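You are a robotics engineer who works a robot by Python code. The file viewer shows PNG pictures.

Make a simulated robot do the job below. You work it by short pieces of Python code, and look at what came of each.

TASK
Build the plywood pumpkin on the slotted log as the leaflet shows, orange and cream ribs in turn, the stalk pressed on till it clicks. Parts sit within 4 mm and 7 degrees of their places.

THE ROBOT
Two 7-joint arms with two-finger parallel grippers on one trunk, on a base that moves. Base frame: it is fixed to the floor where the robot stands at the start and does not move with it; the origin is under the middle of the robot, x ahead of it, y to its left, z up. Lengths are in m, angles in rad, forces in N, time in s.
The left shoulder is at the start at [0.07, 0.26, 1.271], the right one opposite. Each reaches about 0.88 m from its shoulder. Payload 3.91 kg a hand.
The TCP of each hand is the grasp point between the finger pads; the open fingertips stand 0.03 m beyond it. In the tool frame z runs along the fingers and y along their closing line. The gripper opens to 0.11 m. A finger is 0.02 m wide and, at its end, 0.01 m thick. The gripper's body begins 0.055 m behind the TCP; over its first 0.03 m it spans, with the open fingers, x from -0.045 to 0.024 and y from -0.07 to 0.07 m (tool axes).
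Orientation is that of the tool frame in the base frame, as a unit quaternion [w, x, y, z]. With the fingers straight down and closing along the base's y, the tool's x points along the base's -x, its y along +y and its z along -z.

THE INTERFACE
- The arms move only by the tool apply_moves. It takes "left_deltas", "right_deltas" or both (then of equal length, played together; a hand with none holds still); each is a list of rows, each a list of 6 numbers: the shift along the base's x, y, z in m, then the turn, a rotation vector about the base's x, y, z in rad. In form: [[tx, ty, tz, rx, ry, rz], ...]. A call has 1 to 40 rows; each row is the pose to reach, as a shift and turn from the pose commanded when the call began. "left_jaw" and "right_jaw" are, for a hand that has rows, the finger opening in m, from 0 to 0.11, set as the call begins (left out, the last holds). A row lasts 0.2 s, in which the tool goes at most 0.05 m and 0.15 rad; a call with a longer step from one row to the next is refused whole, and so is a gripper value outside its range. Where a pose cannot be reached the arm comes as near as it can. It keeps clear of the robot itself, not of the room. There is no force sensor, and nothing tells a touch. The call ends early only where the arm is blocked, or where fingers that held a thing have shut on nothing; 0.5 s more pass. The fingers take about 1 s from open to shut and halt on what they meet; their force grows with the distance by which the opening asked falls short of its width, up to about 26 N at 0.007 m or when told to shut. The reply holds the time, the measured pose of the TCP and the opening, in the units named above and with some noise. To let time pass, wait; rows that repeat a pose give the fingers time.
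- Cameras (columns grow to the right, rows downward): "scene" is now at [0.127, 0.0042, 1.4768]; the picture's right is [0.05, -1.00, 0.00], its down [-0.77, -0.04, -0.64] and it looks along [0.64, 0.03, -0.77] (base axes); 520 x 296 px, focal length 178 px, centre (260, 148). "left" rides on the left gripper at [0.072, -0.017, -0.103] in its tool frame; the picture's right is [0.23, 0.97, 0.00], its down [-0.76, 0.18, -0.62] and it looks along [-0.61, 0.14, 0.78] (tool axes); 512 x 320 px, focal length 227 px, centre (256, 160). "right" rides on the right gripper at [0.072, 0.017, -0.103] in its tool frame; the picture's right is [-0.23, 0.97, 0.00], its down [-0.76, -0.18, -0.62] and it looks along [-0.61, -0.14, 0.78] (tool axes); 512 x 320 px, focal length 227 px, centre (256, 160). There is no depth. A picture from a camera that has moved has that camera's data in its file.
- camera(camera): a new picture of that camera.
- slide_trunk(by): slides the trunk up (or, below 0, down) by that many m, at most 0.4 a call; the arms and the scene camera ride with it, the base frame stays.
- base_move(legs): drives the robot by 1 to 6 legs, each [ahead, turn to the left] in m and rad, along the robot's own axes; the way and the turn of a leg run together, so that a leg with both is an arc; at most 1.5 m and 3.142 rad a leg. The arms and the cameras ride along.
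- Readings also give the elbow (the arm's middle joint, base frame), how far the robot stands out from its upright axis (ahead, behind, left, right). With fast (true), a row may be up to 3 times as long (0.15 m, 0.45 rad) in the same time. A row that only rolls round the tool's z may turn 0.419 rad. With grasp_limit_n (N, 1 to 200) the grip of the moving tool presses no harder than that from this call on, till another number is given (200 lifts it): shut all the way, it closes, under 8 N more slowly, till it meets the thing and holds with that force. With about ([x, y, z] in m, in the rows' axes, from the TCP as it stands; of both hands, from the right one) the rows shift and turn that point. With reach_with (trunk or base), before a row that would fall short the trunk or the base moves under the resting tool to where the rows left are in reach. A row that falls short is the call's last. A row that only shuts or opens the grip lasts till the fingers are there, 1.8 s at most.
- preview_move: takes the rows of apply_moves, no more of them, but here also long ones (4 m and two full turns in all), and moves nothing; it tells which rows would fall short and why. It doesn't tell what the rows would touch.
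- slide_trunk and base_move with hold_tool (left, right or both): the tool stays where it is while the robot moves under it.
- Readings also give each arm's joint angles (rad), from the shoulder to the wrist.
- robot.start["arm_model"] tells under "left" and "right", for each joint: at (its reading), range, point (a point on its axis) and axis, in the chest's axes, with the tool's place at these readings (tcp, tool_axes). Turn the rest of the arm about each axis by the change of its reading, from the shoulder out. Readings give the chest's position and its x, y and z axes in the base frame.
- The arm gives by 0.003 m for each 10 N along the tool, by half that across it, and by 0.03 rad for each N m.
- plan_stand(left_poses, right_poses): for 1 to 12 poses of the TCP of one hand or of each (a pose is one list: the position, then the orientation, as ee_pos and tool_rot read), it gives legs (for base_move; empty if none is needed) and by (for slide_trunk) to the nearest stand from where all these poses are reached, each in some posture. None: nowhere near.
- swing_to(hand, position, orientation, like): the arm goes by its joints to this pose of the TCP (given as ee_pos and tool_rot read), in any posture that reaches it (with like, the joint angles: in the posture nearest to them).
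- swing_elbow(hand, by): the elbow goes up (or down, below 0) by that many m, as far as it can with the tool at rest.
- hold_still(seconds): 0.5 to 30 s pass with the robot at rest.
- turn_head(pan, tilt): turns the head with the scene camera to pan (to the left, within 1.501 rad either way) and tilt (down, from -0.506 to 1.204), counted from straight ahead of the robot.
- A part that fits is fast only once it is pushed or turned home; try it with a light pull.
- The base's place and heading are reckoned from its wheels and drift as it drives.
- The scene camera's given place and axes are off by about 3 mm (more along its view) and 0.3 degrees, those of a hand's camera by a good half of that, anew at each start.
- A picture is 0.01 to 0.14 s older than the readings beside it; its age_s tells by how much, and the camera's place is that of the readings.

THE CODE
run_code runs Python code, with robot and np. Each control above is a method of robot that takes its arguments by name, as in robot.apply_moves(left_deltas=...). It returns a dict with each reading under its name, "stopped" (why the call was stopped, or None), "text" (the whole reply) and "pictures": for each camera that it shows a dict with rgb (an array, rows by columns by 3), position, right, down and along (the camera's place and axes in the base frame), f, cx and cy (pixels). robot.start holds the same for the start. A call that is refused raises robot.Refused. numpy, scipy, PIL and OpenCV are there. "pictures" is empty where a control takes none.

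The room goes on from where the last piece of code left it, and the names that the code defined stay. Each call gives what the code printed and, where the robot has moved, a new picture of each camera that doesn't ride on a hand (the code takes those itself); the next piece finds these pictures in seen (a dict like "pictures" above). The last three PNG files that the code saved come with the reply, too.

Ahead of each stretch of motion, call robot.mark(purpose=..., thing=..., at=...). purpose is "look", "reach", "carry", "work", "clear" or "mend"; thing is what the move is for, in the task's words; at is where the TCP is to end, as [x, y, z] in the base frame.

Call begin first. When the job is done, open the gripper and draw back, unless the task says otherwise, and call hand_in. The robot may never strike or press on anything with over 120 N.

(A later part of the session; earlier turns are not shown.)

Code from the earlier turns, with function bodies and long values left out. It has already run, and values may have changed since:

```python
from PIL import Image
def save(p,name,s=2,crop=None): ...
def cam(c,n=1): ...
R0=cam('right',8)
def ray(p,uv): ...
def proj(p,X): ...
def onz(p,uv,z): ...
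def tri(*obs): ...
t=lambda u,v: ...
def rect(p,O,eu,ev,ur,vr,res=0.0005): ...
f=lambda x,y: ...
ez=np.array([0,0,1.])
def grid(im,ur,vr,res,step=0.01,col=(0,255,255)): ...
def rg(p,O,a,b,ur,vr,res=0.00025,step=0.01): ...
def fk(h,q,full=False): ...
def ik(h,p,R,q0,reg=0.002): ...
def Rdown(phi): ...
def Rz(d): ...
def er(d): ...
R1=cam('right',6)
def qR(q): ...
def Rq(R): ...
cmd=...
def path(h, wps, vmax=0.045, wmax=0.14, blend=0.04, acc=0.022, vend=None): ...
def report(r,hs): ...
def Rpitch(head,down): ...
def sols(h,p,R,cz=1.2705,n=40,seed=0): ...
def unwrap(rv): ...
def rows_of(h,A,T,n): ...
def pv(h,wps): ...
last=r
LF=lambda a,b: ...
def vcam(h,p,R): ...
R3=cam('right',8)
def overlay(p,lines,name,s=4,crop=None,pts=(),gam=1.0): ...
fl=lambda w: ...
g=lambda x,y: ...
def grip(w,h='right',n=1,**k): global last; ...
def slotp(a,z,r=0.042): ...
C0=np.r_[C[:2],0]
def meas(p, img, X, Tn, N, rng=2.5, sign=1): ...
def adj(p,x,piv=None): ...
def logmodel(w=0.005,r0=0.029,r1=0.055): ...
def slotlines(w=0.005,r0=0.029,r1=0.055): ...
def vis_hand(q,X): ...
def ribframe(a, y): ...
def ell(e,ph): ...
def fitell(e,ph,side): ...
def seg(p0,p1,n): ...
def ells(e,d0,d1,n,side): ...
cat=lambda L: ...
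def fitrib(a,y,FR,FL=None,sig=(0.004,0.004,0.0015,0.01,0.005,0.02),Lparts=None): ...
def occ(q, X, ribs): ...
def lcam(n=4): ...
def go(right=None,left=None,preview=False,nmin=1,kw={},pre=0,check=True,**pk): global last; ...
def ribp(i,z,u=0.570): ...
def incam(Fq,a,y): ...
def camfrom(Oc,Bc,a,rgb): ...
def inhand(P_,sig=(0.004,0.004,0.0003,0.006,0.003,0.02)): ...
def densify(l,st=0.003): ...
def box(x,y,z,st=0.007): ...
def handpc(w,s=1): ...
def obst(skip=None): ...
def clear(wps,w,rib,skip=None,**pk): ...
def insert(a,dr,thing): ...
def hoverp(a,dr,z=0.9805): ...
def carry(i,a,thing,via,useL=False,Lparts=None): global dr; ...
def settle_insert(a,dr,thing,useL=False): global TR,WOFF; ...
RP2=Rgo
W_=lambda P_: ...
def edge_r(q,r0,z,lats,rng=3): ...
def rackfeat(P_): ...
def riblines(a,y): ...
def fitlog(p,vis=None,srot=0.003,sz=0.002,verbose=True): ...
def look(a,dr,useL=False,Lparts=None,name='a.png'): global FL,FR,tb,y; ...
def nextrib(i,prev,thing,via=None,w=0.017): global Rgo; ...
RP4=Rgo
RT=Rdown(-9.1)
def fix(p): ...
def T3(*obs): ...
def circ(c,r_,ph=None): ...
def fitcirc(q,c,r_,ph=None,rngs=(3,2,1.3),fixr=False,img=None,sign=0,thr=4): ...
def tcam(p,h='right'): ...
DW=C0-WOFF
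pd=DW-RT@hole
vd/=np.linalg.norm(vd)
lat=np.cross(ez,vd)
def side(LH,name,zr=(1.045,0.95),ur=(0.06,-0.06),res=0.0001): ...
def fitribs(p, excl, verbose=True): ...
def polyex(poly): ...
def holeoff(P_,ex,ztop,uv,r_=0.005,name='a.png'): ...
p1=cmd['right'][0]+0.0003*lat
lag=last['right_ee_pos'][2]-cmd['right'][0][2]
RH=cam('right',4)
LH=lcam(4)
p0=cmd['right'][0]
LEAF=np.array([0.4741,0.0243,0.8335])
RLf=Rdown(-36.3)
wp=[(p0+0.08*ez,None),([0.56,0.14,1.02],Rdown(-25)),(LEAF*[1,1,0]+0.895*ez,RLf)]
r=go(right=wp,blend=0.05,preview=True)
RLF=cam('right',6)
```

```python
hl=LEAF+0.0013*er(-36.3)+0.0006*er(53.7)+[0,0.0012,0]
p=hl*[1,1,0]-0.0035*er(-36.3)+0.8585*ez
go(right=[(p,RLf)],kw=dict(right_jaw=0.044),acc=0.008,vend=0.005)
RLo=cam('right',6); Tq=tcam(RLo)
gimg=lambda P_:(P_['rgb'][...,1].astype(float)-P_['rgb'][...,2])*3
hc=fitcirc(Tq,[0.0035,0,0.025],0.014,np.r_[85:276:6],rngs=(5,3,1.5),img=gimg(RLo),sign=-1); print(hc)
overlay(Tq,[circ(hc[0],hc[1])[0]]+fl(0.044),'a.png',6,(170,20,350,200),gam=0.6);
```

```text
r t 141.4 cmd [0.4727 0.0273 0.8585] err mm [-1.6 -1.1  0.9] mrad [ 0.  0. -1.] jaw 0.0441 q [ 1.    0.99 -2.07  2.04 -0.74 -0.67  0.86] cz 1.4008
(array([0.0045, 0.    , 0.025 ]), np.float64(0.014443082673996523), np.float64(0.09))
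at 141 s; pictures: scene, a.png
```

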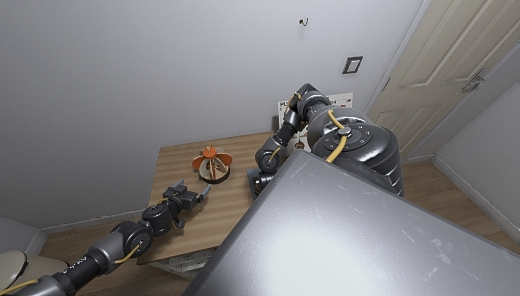

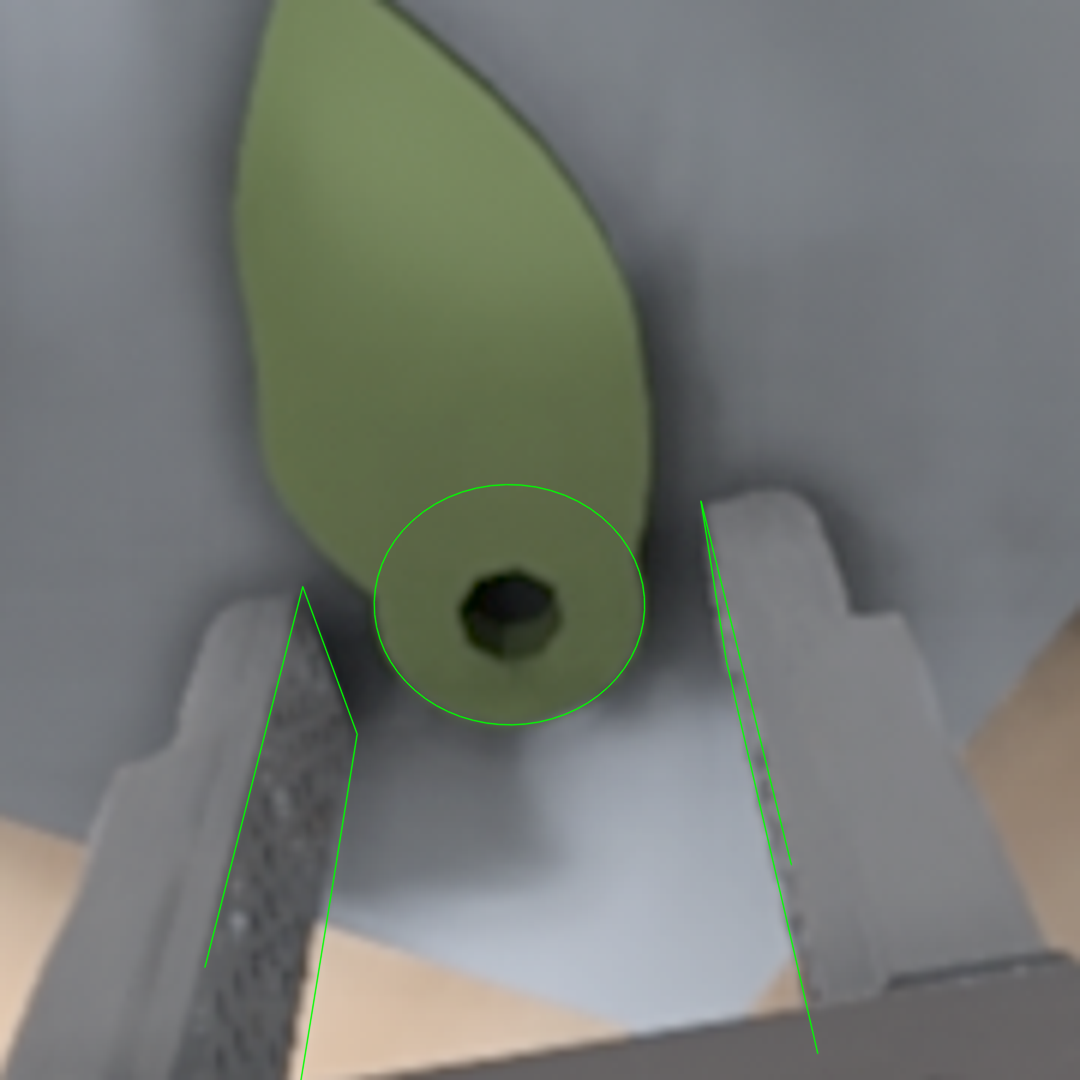

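```python
grip(0.0); RLg=cam('right',6); Tq=tcam(RLg)
hh=fitcirc(Tq,[0.004,0,0.0245],0.0053,rngs=(4,2,1.3),img=gimg(RLg),sign=1); print(hh)
overlay(Tq,[circ(hh[0],hh[1])[0]],'c.png',5,(170,0,350,200),gam=0.6)
assert 0.026<last['right_gripper_width']<0.031
p0=cmd['right'][0]; RLp=Rdown(-112.6); pd=DW-RLp@(hh[0]*[1,1,0])
wp=[(p0+0.06*ez,None),([0.585,0.17,1.07],Rdown(-95)),(pd+1.075*ez,RLp),(pd+1.0505*ez,None)]
d=clear(wp,0.03,False,blend=0.05); assert d[:-4].min()>0.015
robot.mark(purpose='carry',thing='leaf',at=(pd+1.013*ez).tolist())
go(right=wp,blend=0.05,acc=0.012,vend=0.008)
RH=cam('right',6); LH=lcam(6); save(RH,'a.png',3); side(LH,'b.png',ur=(0.04,-0.08))
```

```text
r t 142.2 cmd [0.4727 0.0273 0.8585] err mm [-1.3 -1.3  0.7] mrad [ 0.  0. -1.] jaw 0.0264 q [ 1.    0.99 -2.07  2.04 -0.74 -0.67  0.85] cz 1.4008
(array([ 0.0042, -0.0004,  0.0245]), np.float64(0.005286953186686919), np.float64(0.11))
rows 13.9 clear mm [150, 150, 150, 150, 149, 148, 145, 142, 139, 137, 135, 133, 133, 130, 127, 125, 123, 122, 121, 119, 115, 111, 108, 105, 102, 100, 99, 97, 97, 96, 97, 97, 98, 98, 98, 95, 92, 88, 84, 76, 66, 56, 47, 40, 34, 31, 30, 26, 21, 15]
r t 146.0 cmd [0.6546 0.2993 1.0505] err mm [-0.1 -1.9  0.2] mrad [ 1.  3. -4.] jaw 0.0264 q [ 1.57  0.62 -1.93  1.29 -1.23  0.1   2.05] cz 1.4026
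at 146 s; pictures: scene, c.png, a.png, b.png
```

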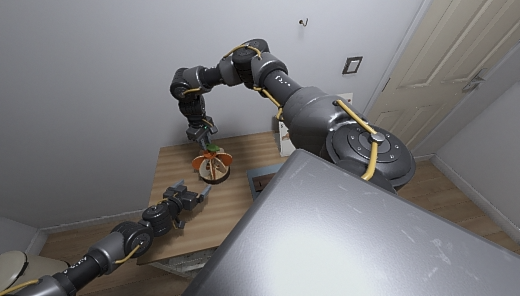

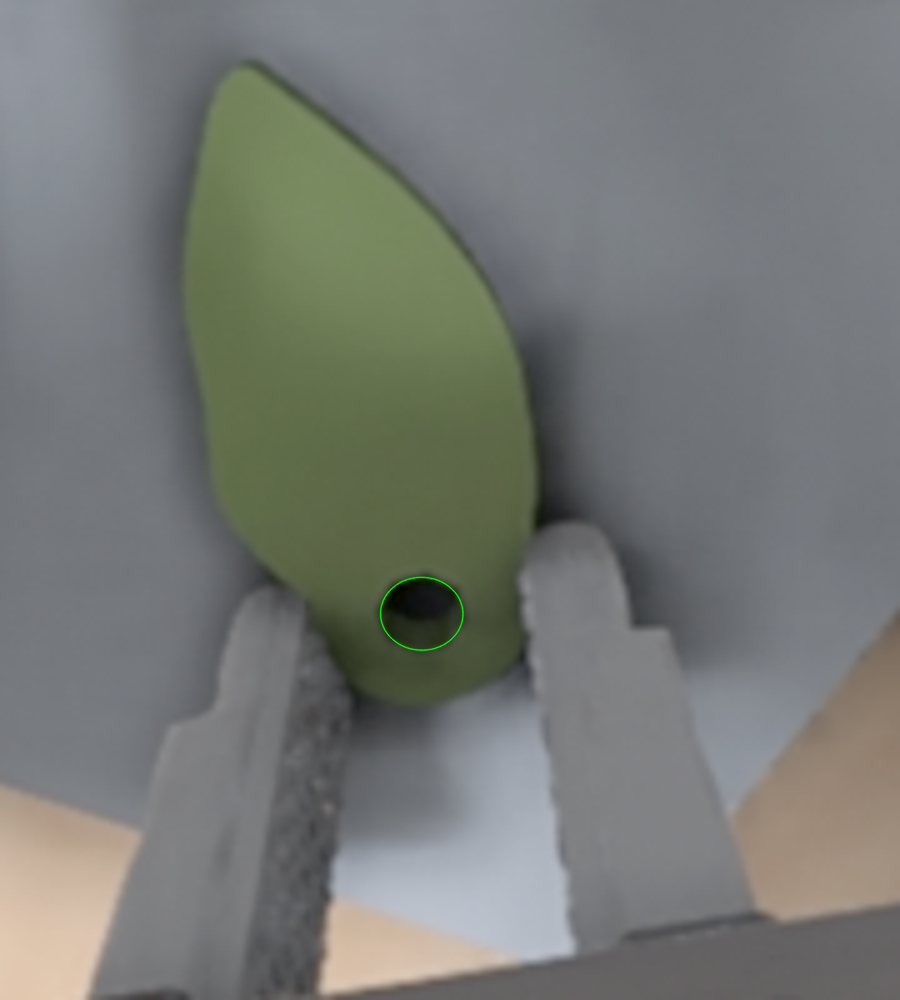

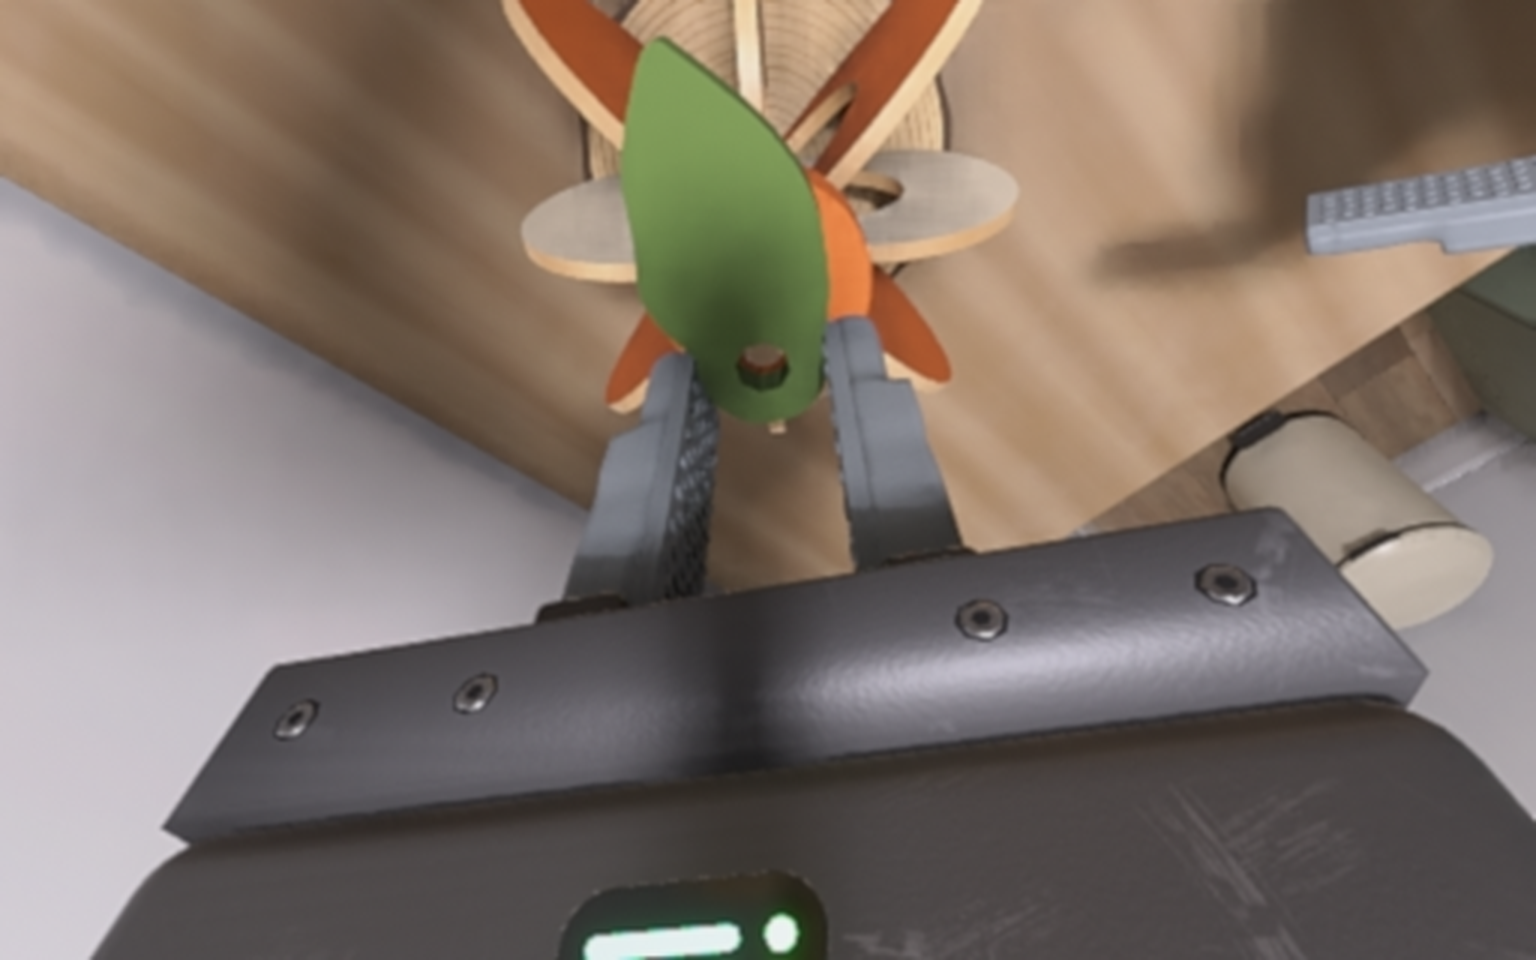

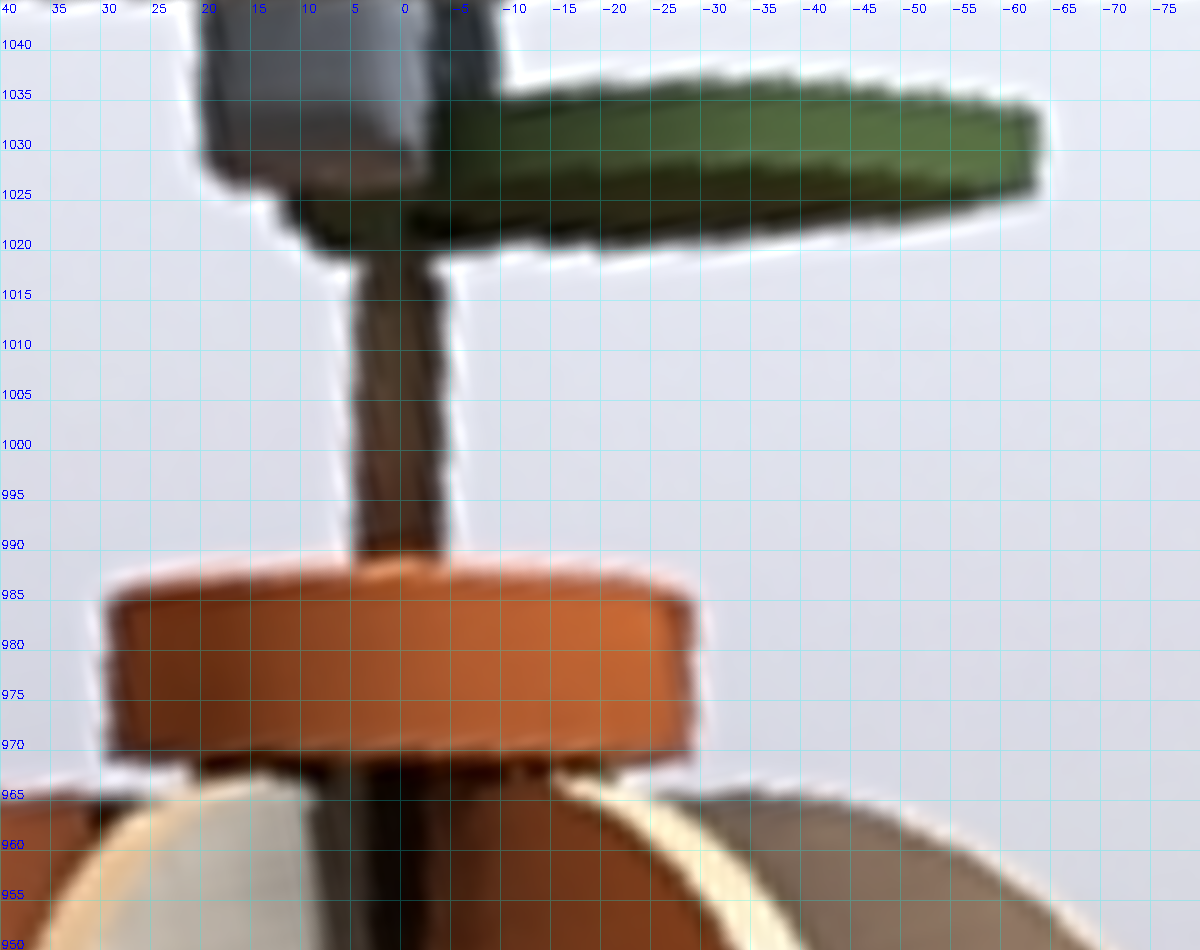

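```python
EXL=polyex([(540,610),(650,350),(625,280),(610,140),(645,25),(690,40),(800,140),(880,230),(890,320),(980,560),(1536,960),(0,960)])
def holeoff(P_,ex,ztop,uv,r_=0.005,name='a.png',**k):
    q=fitribs(P_,ex); h_=fitcirc(q,onz(q,uv,ztop),r_,rngs=(2,1.3),**k); d=h_[0]-C0
    print('hole r',round(h_[1]*1000,2),'off along view %.2f  left %.2f'%(d@vd*1000,d@lat*1000))
    i1=overlay(q,[circ(C0+1.0178*ez,0.0045)[0],circ(h_[0],h_[1])[0]],None,5,(160,0,360,180),q['pts'])
    u,v=int(uv[0]),int(uv[1]); i2=overlay(q,[circ(C0+1.0178*ez,0.0045)[0],circ(h_[0],h_[1])[0]],None,20,(u-20,v-25,u+20,v+20),gam=0.7)
    Image.fromarray(np.hstack([i1,i2])).save(name); return d*[1,1,0],q
d,q=holeoff(RH,EXL,1.0303,t(763,367),0.0053,img=(RH['rgb'][...,1].astype(float))*2,sign=1)
tip=onz(q,t(657,39),1.0303)-C0-d; print('leaf heading',np.degrees(np.arctan2(tip[1],tip[0])))
```

```text
ribfit n 121 med px 0.15 [ 0.29  2.38  0.26 -0.09 -0.13  2.69  0.18]
hole r 5.47 off along view -0.40  left -1.37
leaf heading -110.19499145123034
at 146 s; pictures: a.png
```

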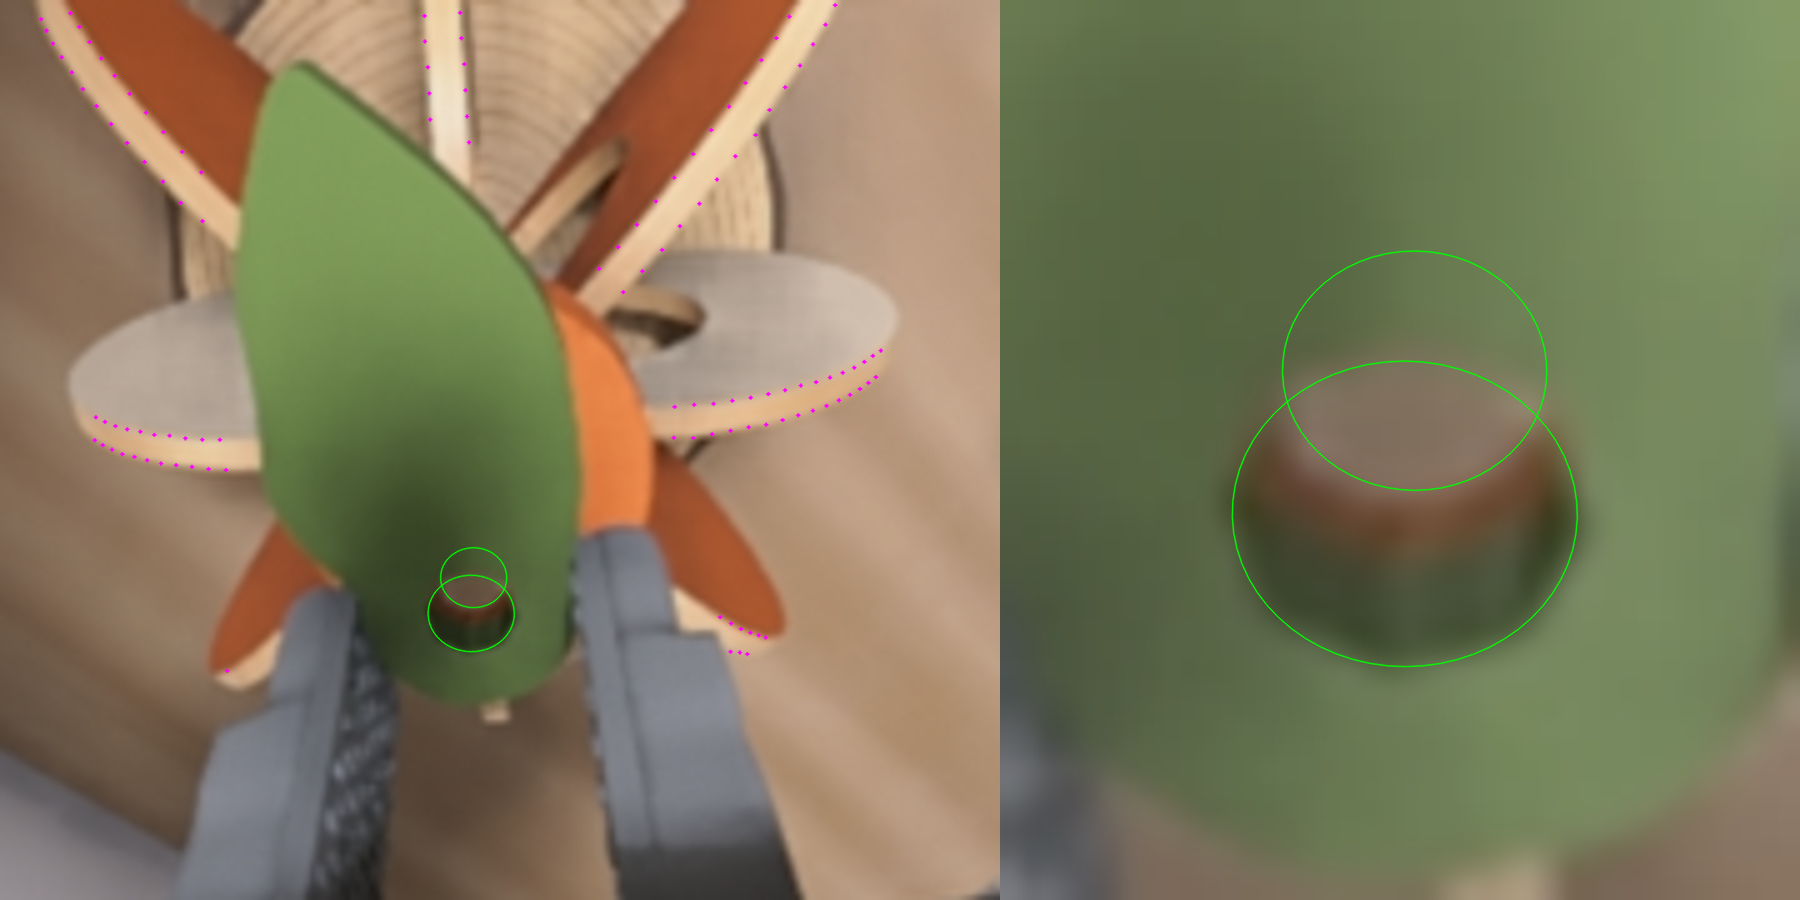

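```python
robot.mark(purpose='work',thing='leaf down the dowel',at=(pd+1.013*ez).tolist())
p1=cmd['right'][0]+0.0003*vd+0.0013*lat
go(right=[(p1-0.003*ez,None),(p1-0.0075*ez,None)],acc=0.003,blend=0.002)
RH=cam('right',4); LH=lcam(4); side(LH,'b.png',ur=(0.04,-0.08))
d,q=holeoff(RH,EXL,1.0228,t(763,367),0.0053,img=(RH['rgb'][...,1].astype(float))*2,sign=1)
```

```text
r t 147.4 cmd [0.6551 0.3006 1.043 ] err mm [ 0.1 -2.2  0.9] mrad [-2.  3. -3.] jaw 0.0264 q [ 1.56  0.61 -1.93  1.28 -1.22  0.1   2.04] cz 1.4026
ribfit n 123 med px 0.16 [0.65 1.66 0.37 0.13 0.05 0.51 0.2 ]
hole r 5.64 off along view -0.48  left -0.38
at 147 s; pictures: scene, b.png, a.png
```

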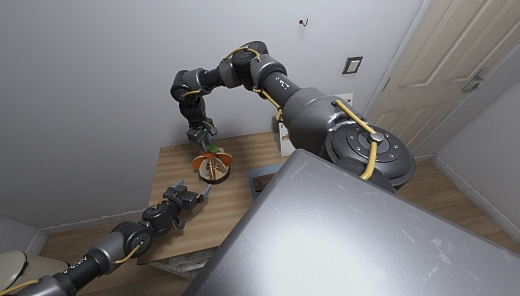

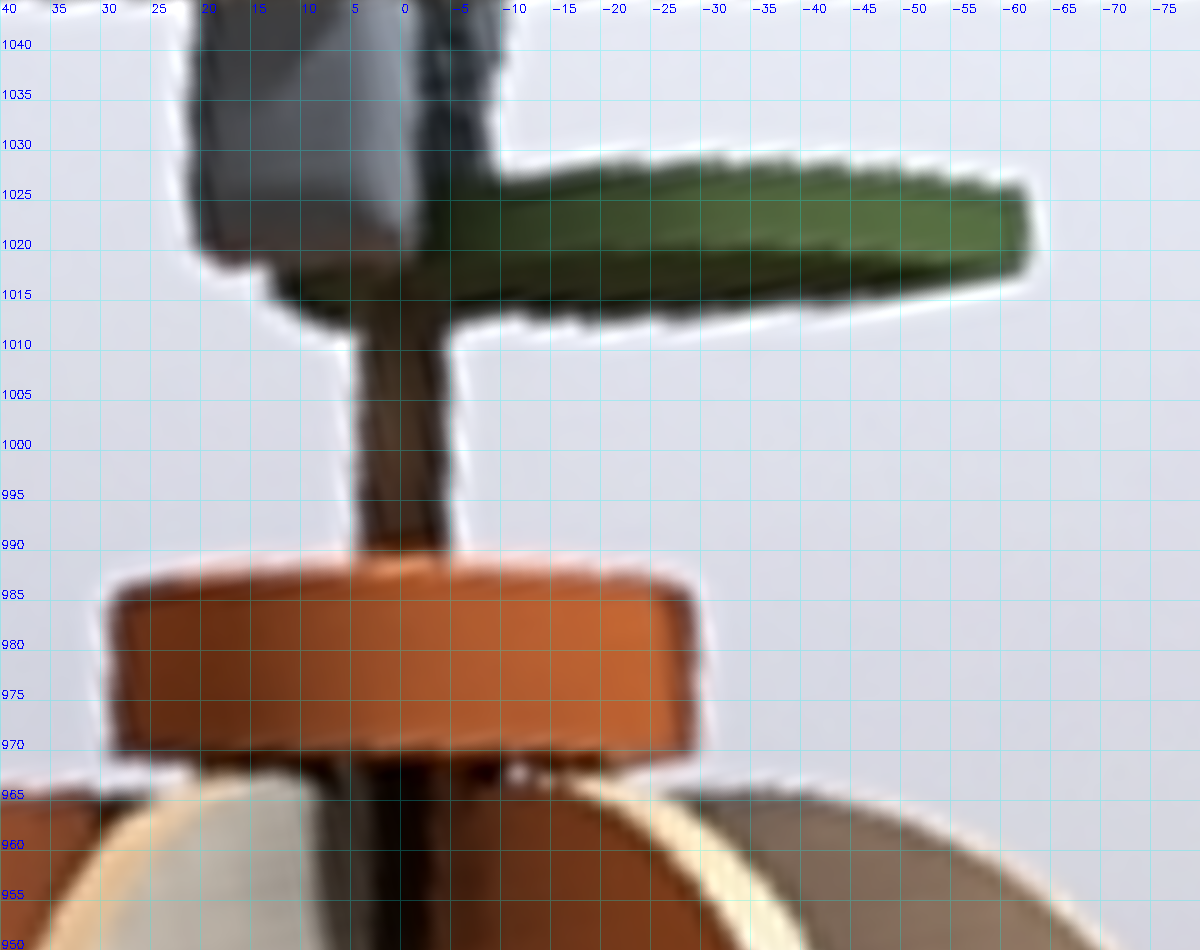

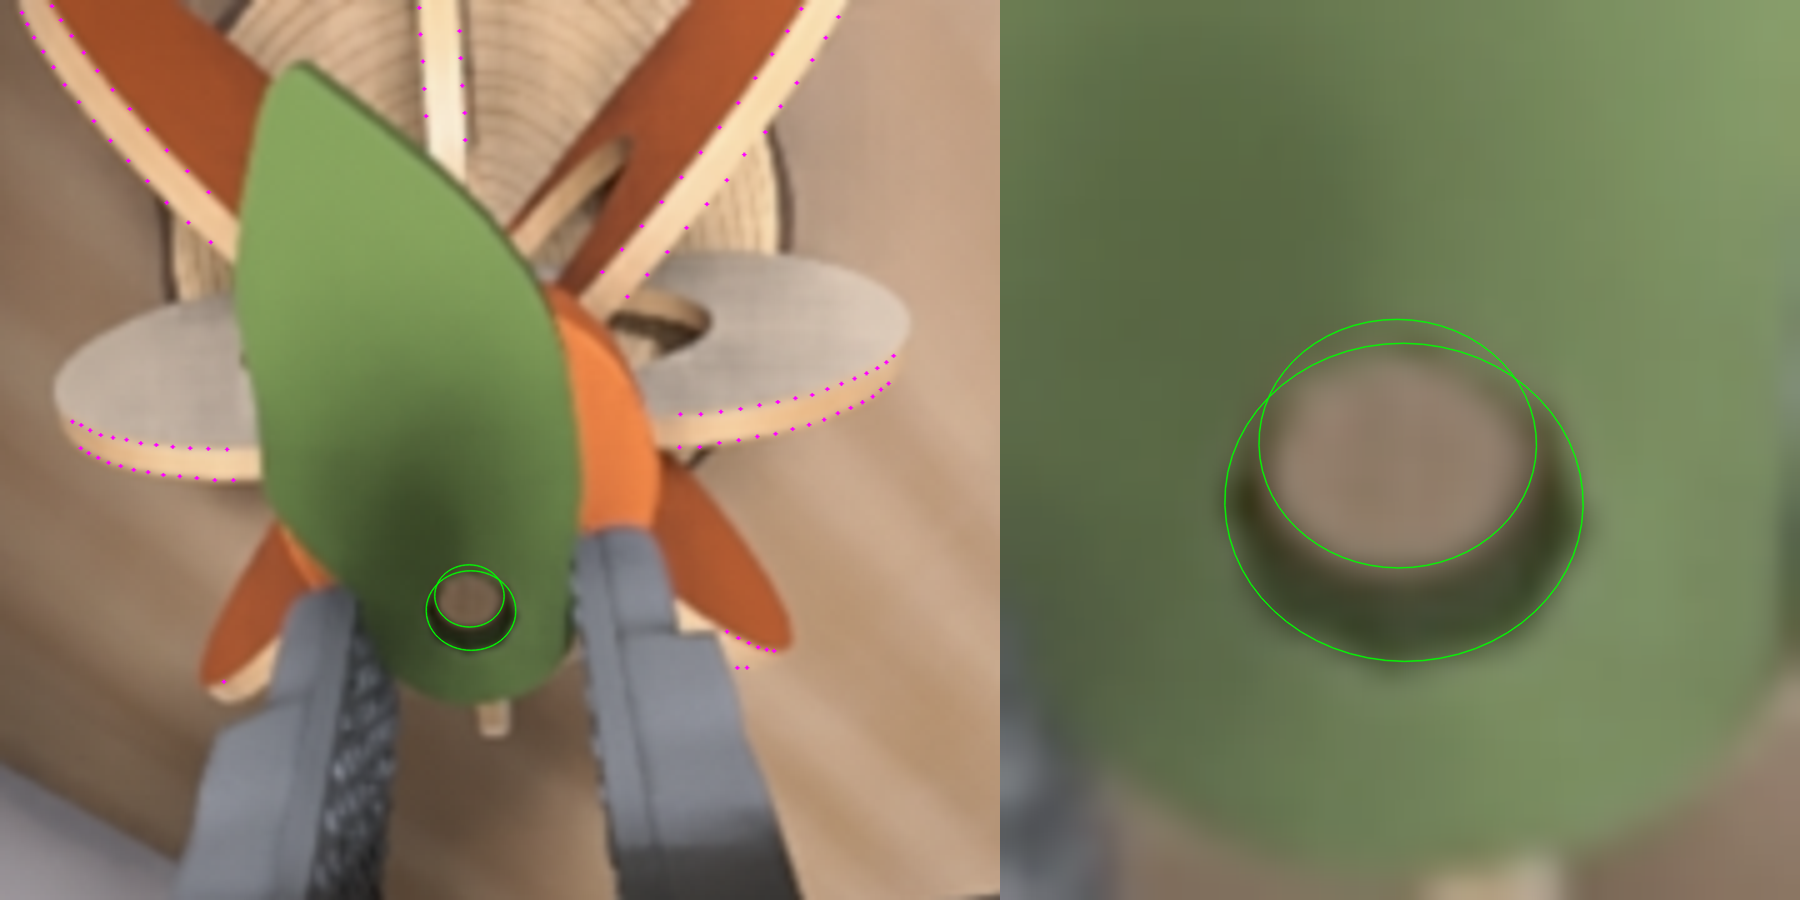

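```python
p1=cmd['right'][0]+0.0003*vd+0.0003*lat
go(right=[(p1-0.0306*ez,Rdown(-113.8))],acc=0.008,vend=0.004)
RH=cam('right',4); LH=lcam(4); side(LH,'b.png',ur=(0.04,-0.08)); overlay(RH,[],'a.png',4,(130,0,390,200));
```

```text
r t 148.8 cmd [0.6554 0.3008 1.0124] err mm [-1.4 -1.7  1.5] mrad [-1. -3. -0.] jaw 0.0264 q [ 1.52  0.6  -1.97  1.24 -1.15  0.09  2.05] cz 1.4015
at 149 s; pictures: scene, b.png, a.png
```

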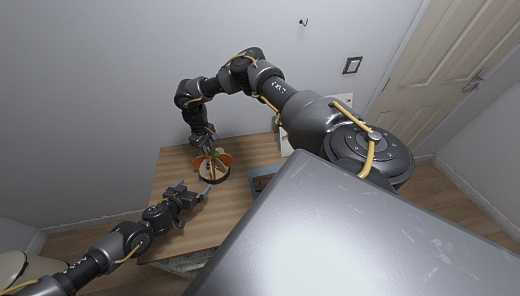

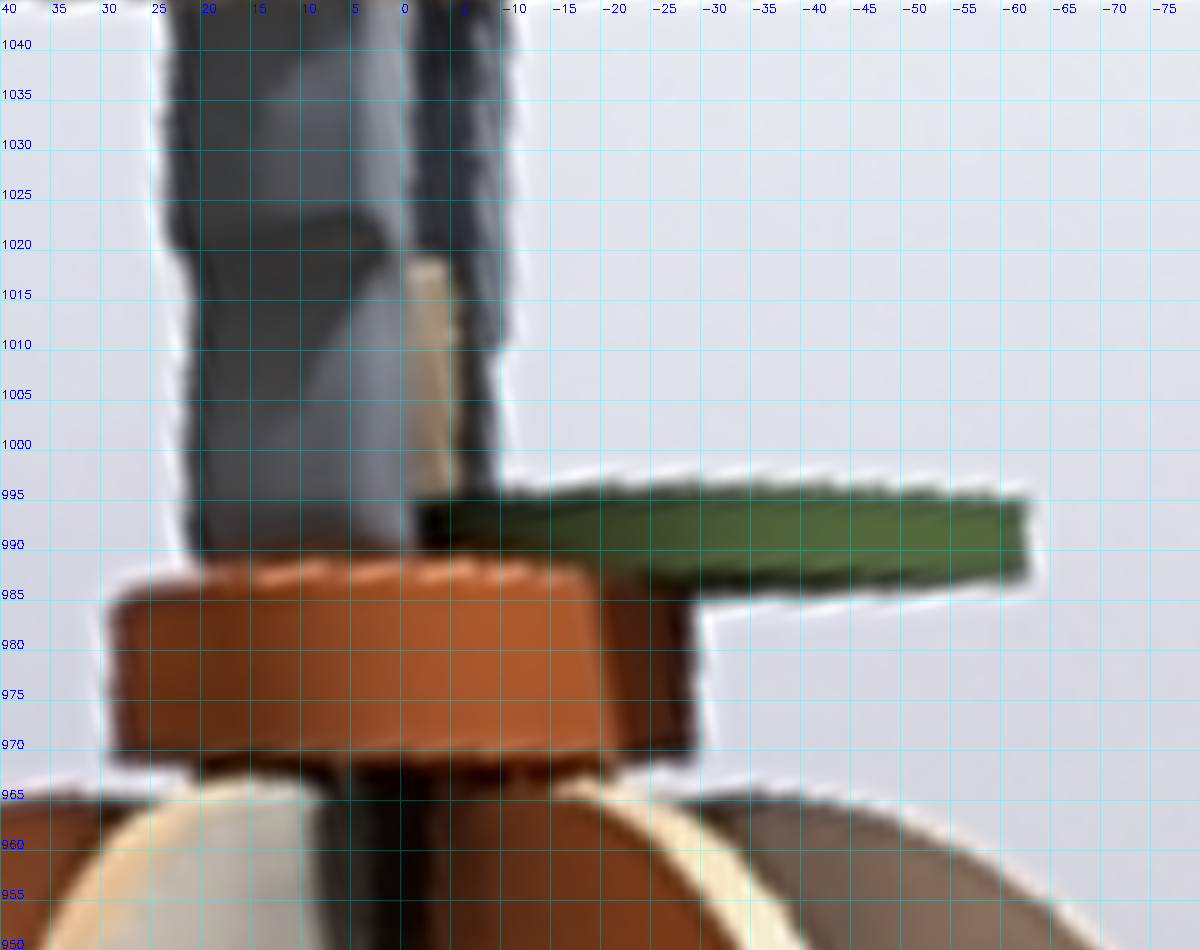

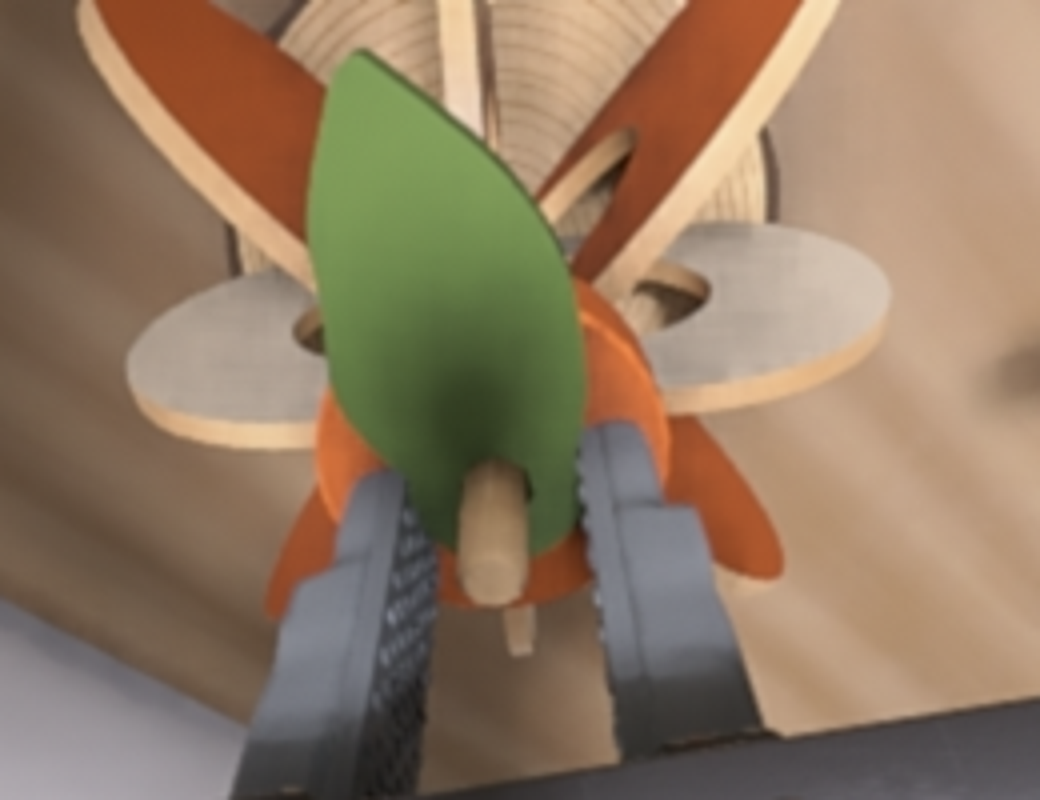

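```python
p0=cmd['right'][0]; RING=np.array([0.5508,-0.3622,0.838])
wp=[(p0+0.07*ez,None),([0.635,0.17,1.075],Rdown(-100)),([0.605,-0.05,1.0],Rdown(-60)),(RING*[1,1,0]+[0,0.001,0.895],RT)]
d=clear(wp,0.046,False,blend=0.05); r=go(right=wp,blend=0.05,preview=True)
assert 'short' not in r['text']
robot.mark(purpose='clear',thing='leaf',at=p0.tolist()); grip(0.046)
robot.mark(purpose='reach',thing='ring',at=[0.551,-0.362,0.86])
go(right=wp,blend=0.05)
RR=cam('right',6); side(lcam(),'b.png',ur=(0.04,-0.08))
q=fix(RR); cr=fitcirc(q,RING,0.0155,rngs=(5,3,1.5)); ch=fitcirc(q,cr[0],0.005); print(cr,ch)
overlay(q,[circ(cr[0],cr[1])[0],circ(cr[0]-0.01*ez,cr[1])[0]],'a.png',6,(170,40,350,200));
```

```text
rows 18.8 clear mm [5, 20, 22, 26, 33, 38, 39, 42, 51, 63, 76, 90, 95, 101, 106, 111, 116, 122, 130, 138, 147, 157, 167, 177, 189, 188, 185, 183, 182, 181, 182, 184, 186, 188, 190, 193, 195, 197, 200, 203, 207, 210, 214, 219, 222, 222, 223, 223, 224, 225]
19 rows: every row is in reach
r t 149.3 cmd [0.6554 0.3008 1.0124] err mm [-1.1 -1.6  1.4] mrad [ 1. -2. -0.] jaw 0.0454 q [ 1.52  0.6  -1.97  1.24 -1.15  0.09  2.06] cz 1.4014
r t 153.7 cmd [ 0.5508 -0.3612  0.895 ] err mm [-0.3  0.4  1.2] mrad [-2.  2. -1.] jaw 0.0456 q [ 0.45  1.62 -2.29  1.7   0.27 -0.08 -0.5 ] cz 1.4019
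(array([ 0.5512, -0.3628,  0.838 ]), np.float64(0.01580192955867324), np.float64(0.06)) (array([ 0.5511, -0.3628,  0.838 ]), np.float64(0.0051586519699800045), np.float64(0.06))
at 154 s; pictures: scene, b.png, a.png
```

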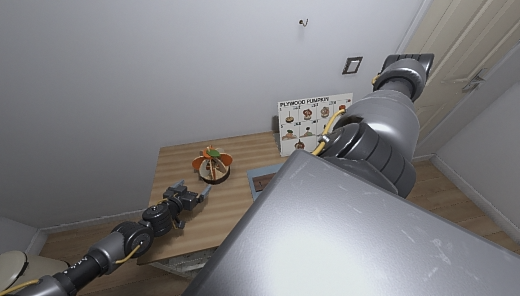

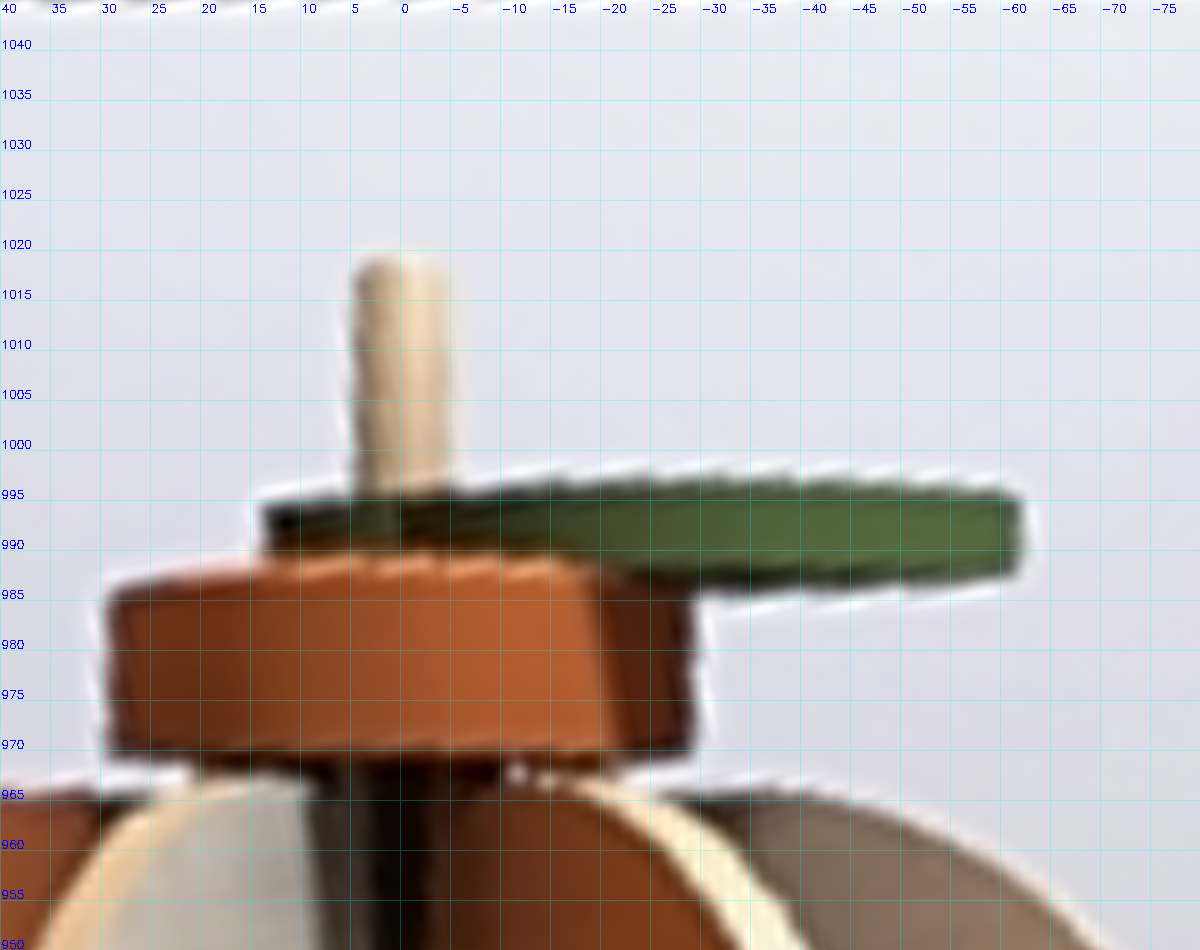

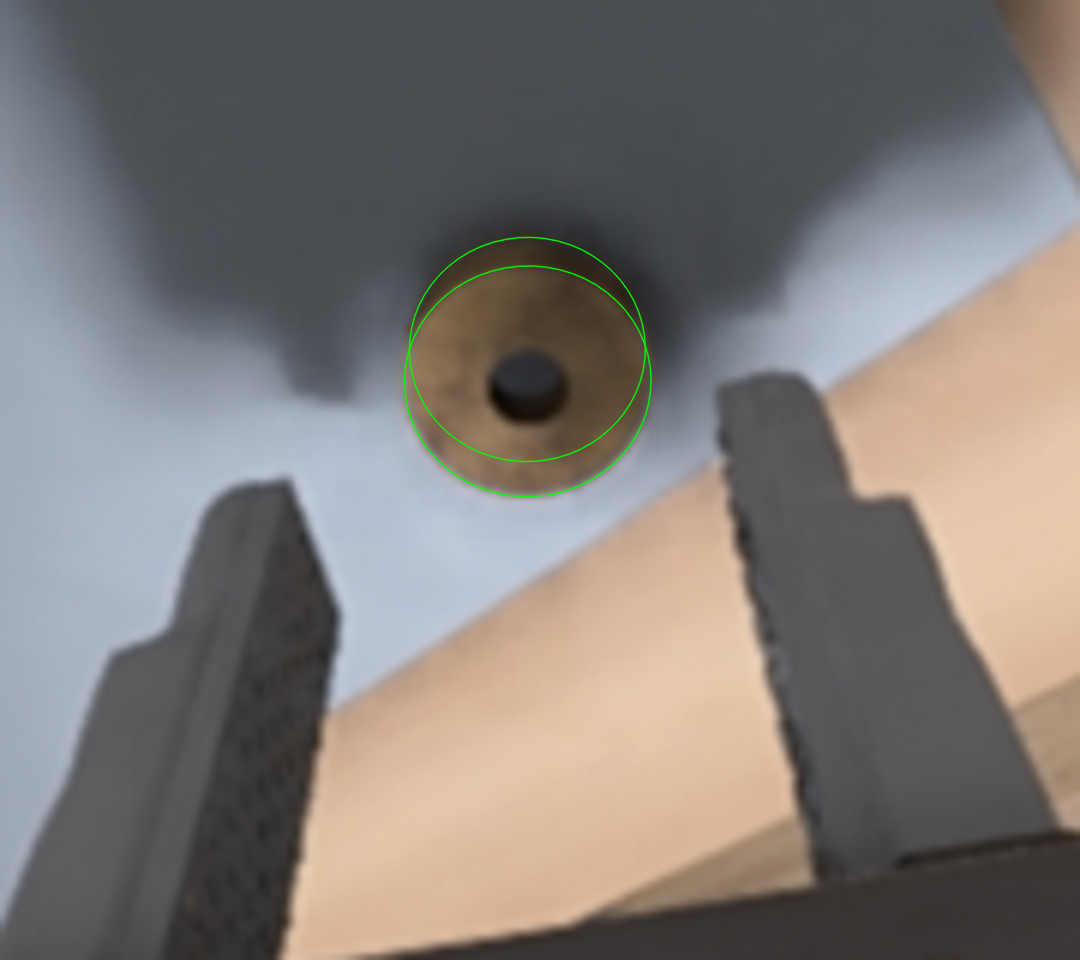

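```python
ct=fitcirc(tcam(RR),[0,0,0.058],0.0158,rngs=(5,3,1.5)); print(ct)
p=cmd['right'][0]+RT@(ct[0]*[1,1,0]+[0,0.0003,0]); p[2]=0.8595
go(right=[(p,RT)],acc=0.008,vend=0.005)
RRo=cam('right',4); c1=fitcirc(tcam(RRo),[0,0,0.023],0.0158,rngs=(5,3,1.5)); print(c1); assert np.abs(c1[0][:2]).max()<0.003
grip(0.0); RRg=cam('right',5); hh=fitcirc(tcam(RRg),c1[0]*[1,0,1],0.0052,rngs=(3,2,1.3)); print(hh)
overlay(tcam(RRg),[circ(hh[0],hh[1])[0]],'c.png',5,(170,60,350,200),gam=0.6)
assert 0.028<last['right_gripper_width']<0.034
p0=cmd['right'][0]; pd=DW-RT@(hh[0]*[1,1,0])+0.0005*vd
wp=[(p0+0.085*ez,None),([0.61,0.0,1.03],None),(pd+1.08*ez,None),(pd+1.0515*ez,None)]
d=clear(wp,0.032,False,blend=0.05); assert d[:-4].min()>0.015
robot.mark(purpose='carry',thing='ring',at=(pd+1.022*ez).tolist())
go(right=wp,blend=0.05,acc=0.012,vend=0.008)
RH=cam('right',6); LH=lcam(6); save(RH,'a.png',3); side(LH,'b.png',ur=(0.04,-0.08))
```

```text
(array([0.0008, 0.0014, 0.058 ]), np.float64(0.01569624956692372), np.float64(0.05))
r t 156.0 cmd [ 0.5513 -0.363   0.8595] err mm [-0.2 -0.2  1.2] mrad [ 0.  2. -1.] jaw 0.0456 q [ 0.25  1.51 -2.15  1.58  0.33 -0.07 -0.43] cz 1.4006
(array([-0.0019, -0.0006,  0.023 ]), np.float64(0.015891744749240776), np.float64(0.11))
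r t 156.6 cmd [ 0.5513 -0.363   0.8595] err mm [-0.2 -0.6  0.7] mrad [-2.  2. -1.] jaw 0.0288 q [ 0.25  1.51 -2.15  1.58  0.33 -0.07 -0.43] cz 1.4006
(array([-0.0029, -0.0004,  0.023 ]), np.float64(0.005234499817996484), np.float64(0.06))
rows 19.2 clear mm [205, 214, 223, 232, 240, 246, 248, 247, 244, 242, 239, 237, 234, 231, 229, 226, 223, 221, 218, 216, 213, 211, 208, 205, 203, 200, 198, 197, 198, 192, 179, 165, 153, 140, 128, 117, 107, 97, 89, 82, 77, 74, 59, 46, 35, 29, 30, 29, 26, 16]
r t 162.2 cmd [0.6566 0.2944 1.0515] err mm [ 0.7 -0.8 -0.8] mrad [-2.  2. -1.] jaw 0.0288 q [ 1.62  0.63 -2.01  1.32 -1.18  0.14  0.27] cz 1.4006
at 162 s; pictures: scene, c.png, a.png, b.png
```

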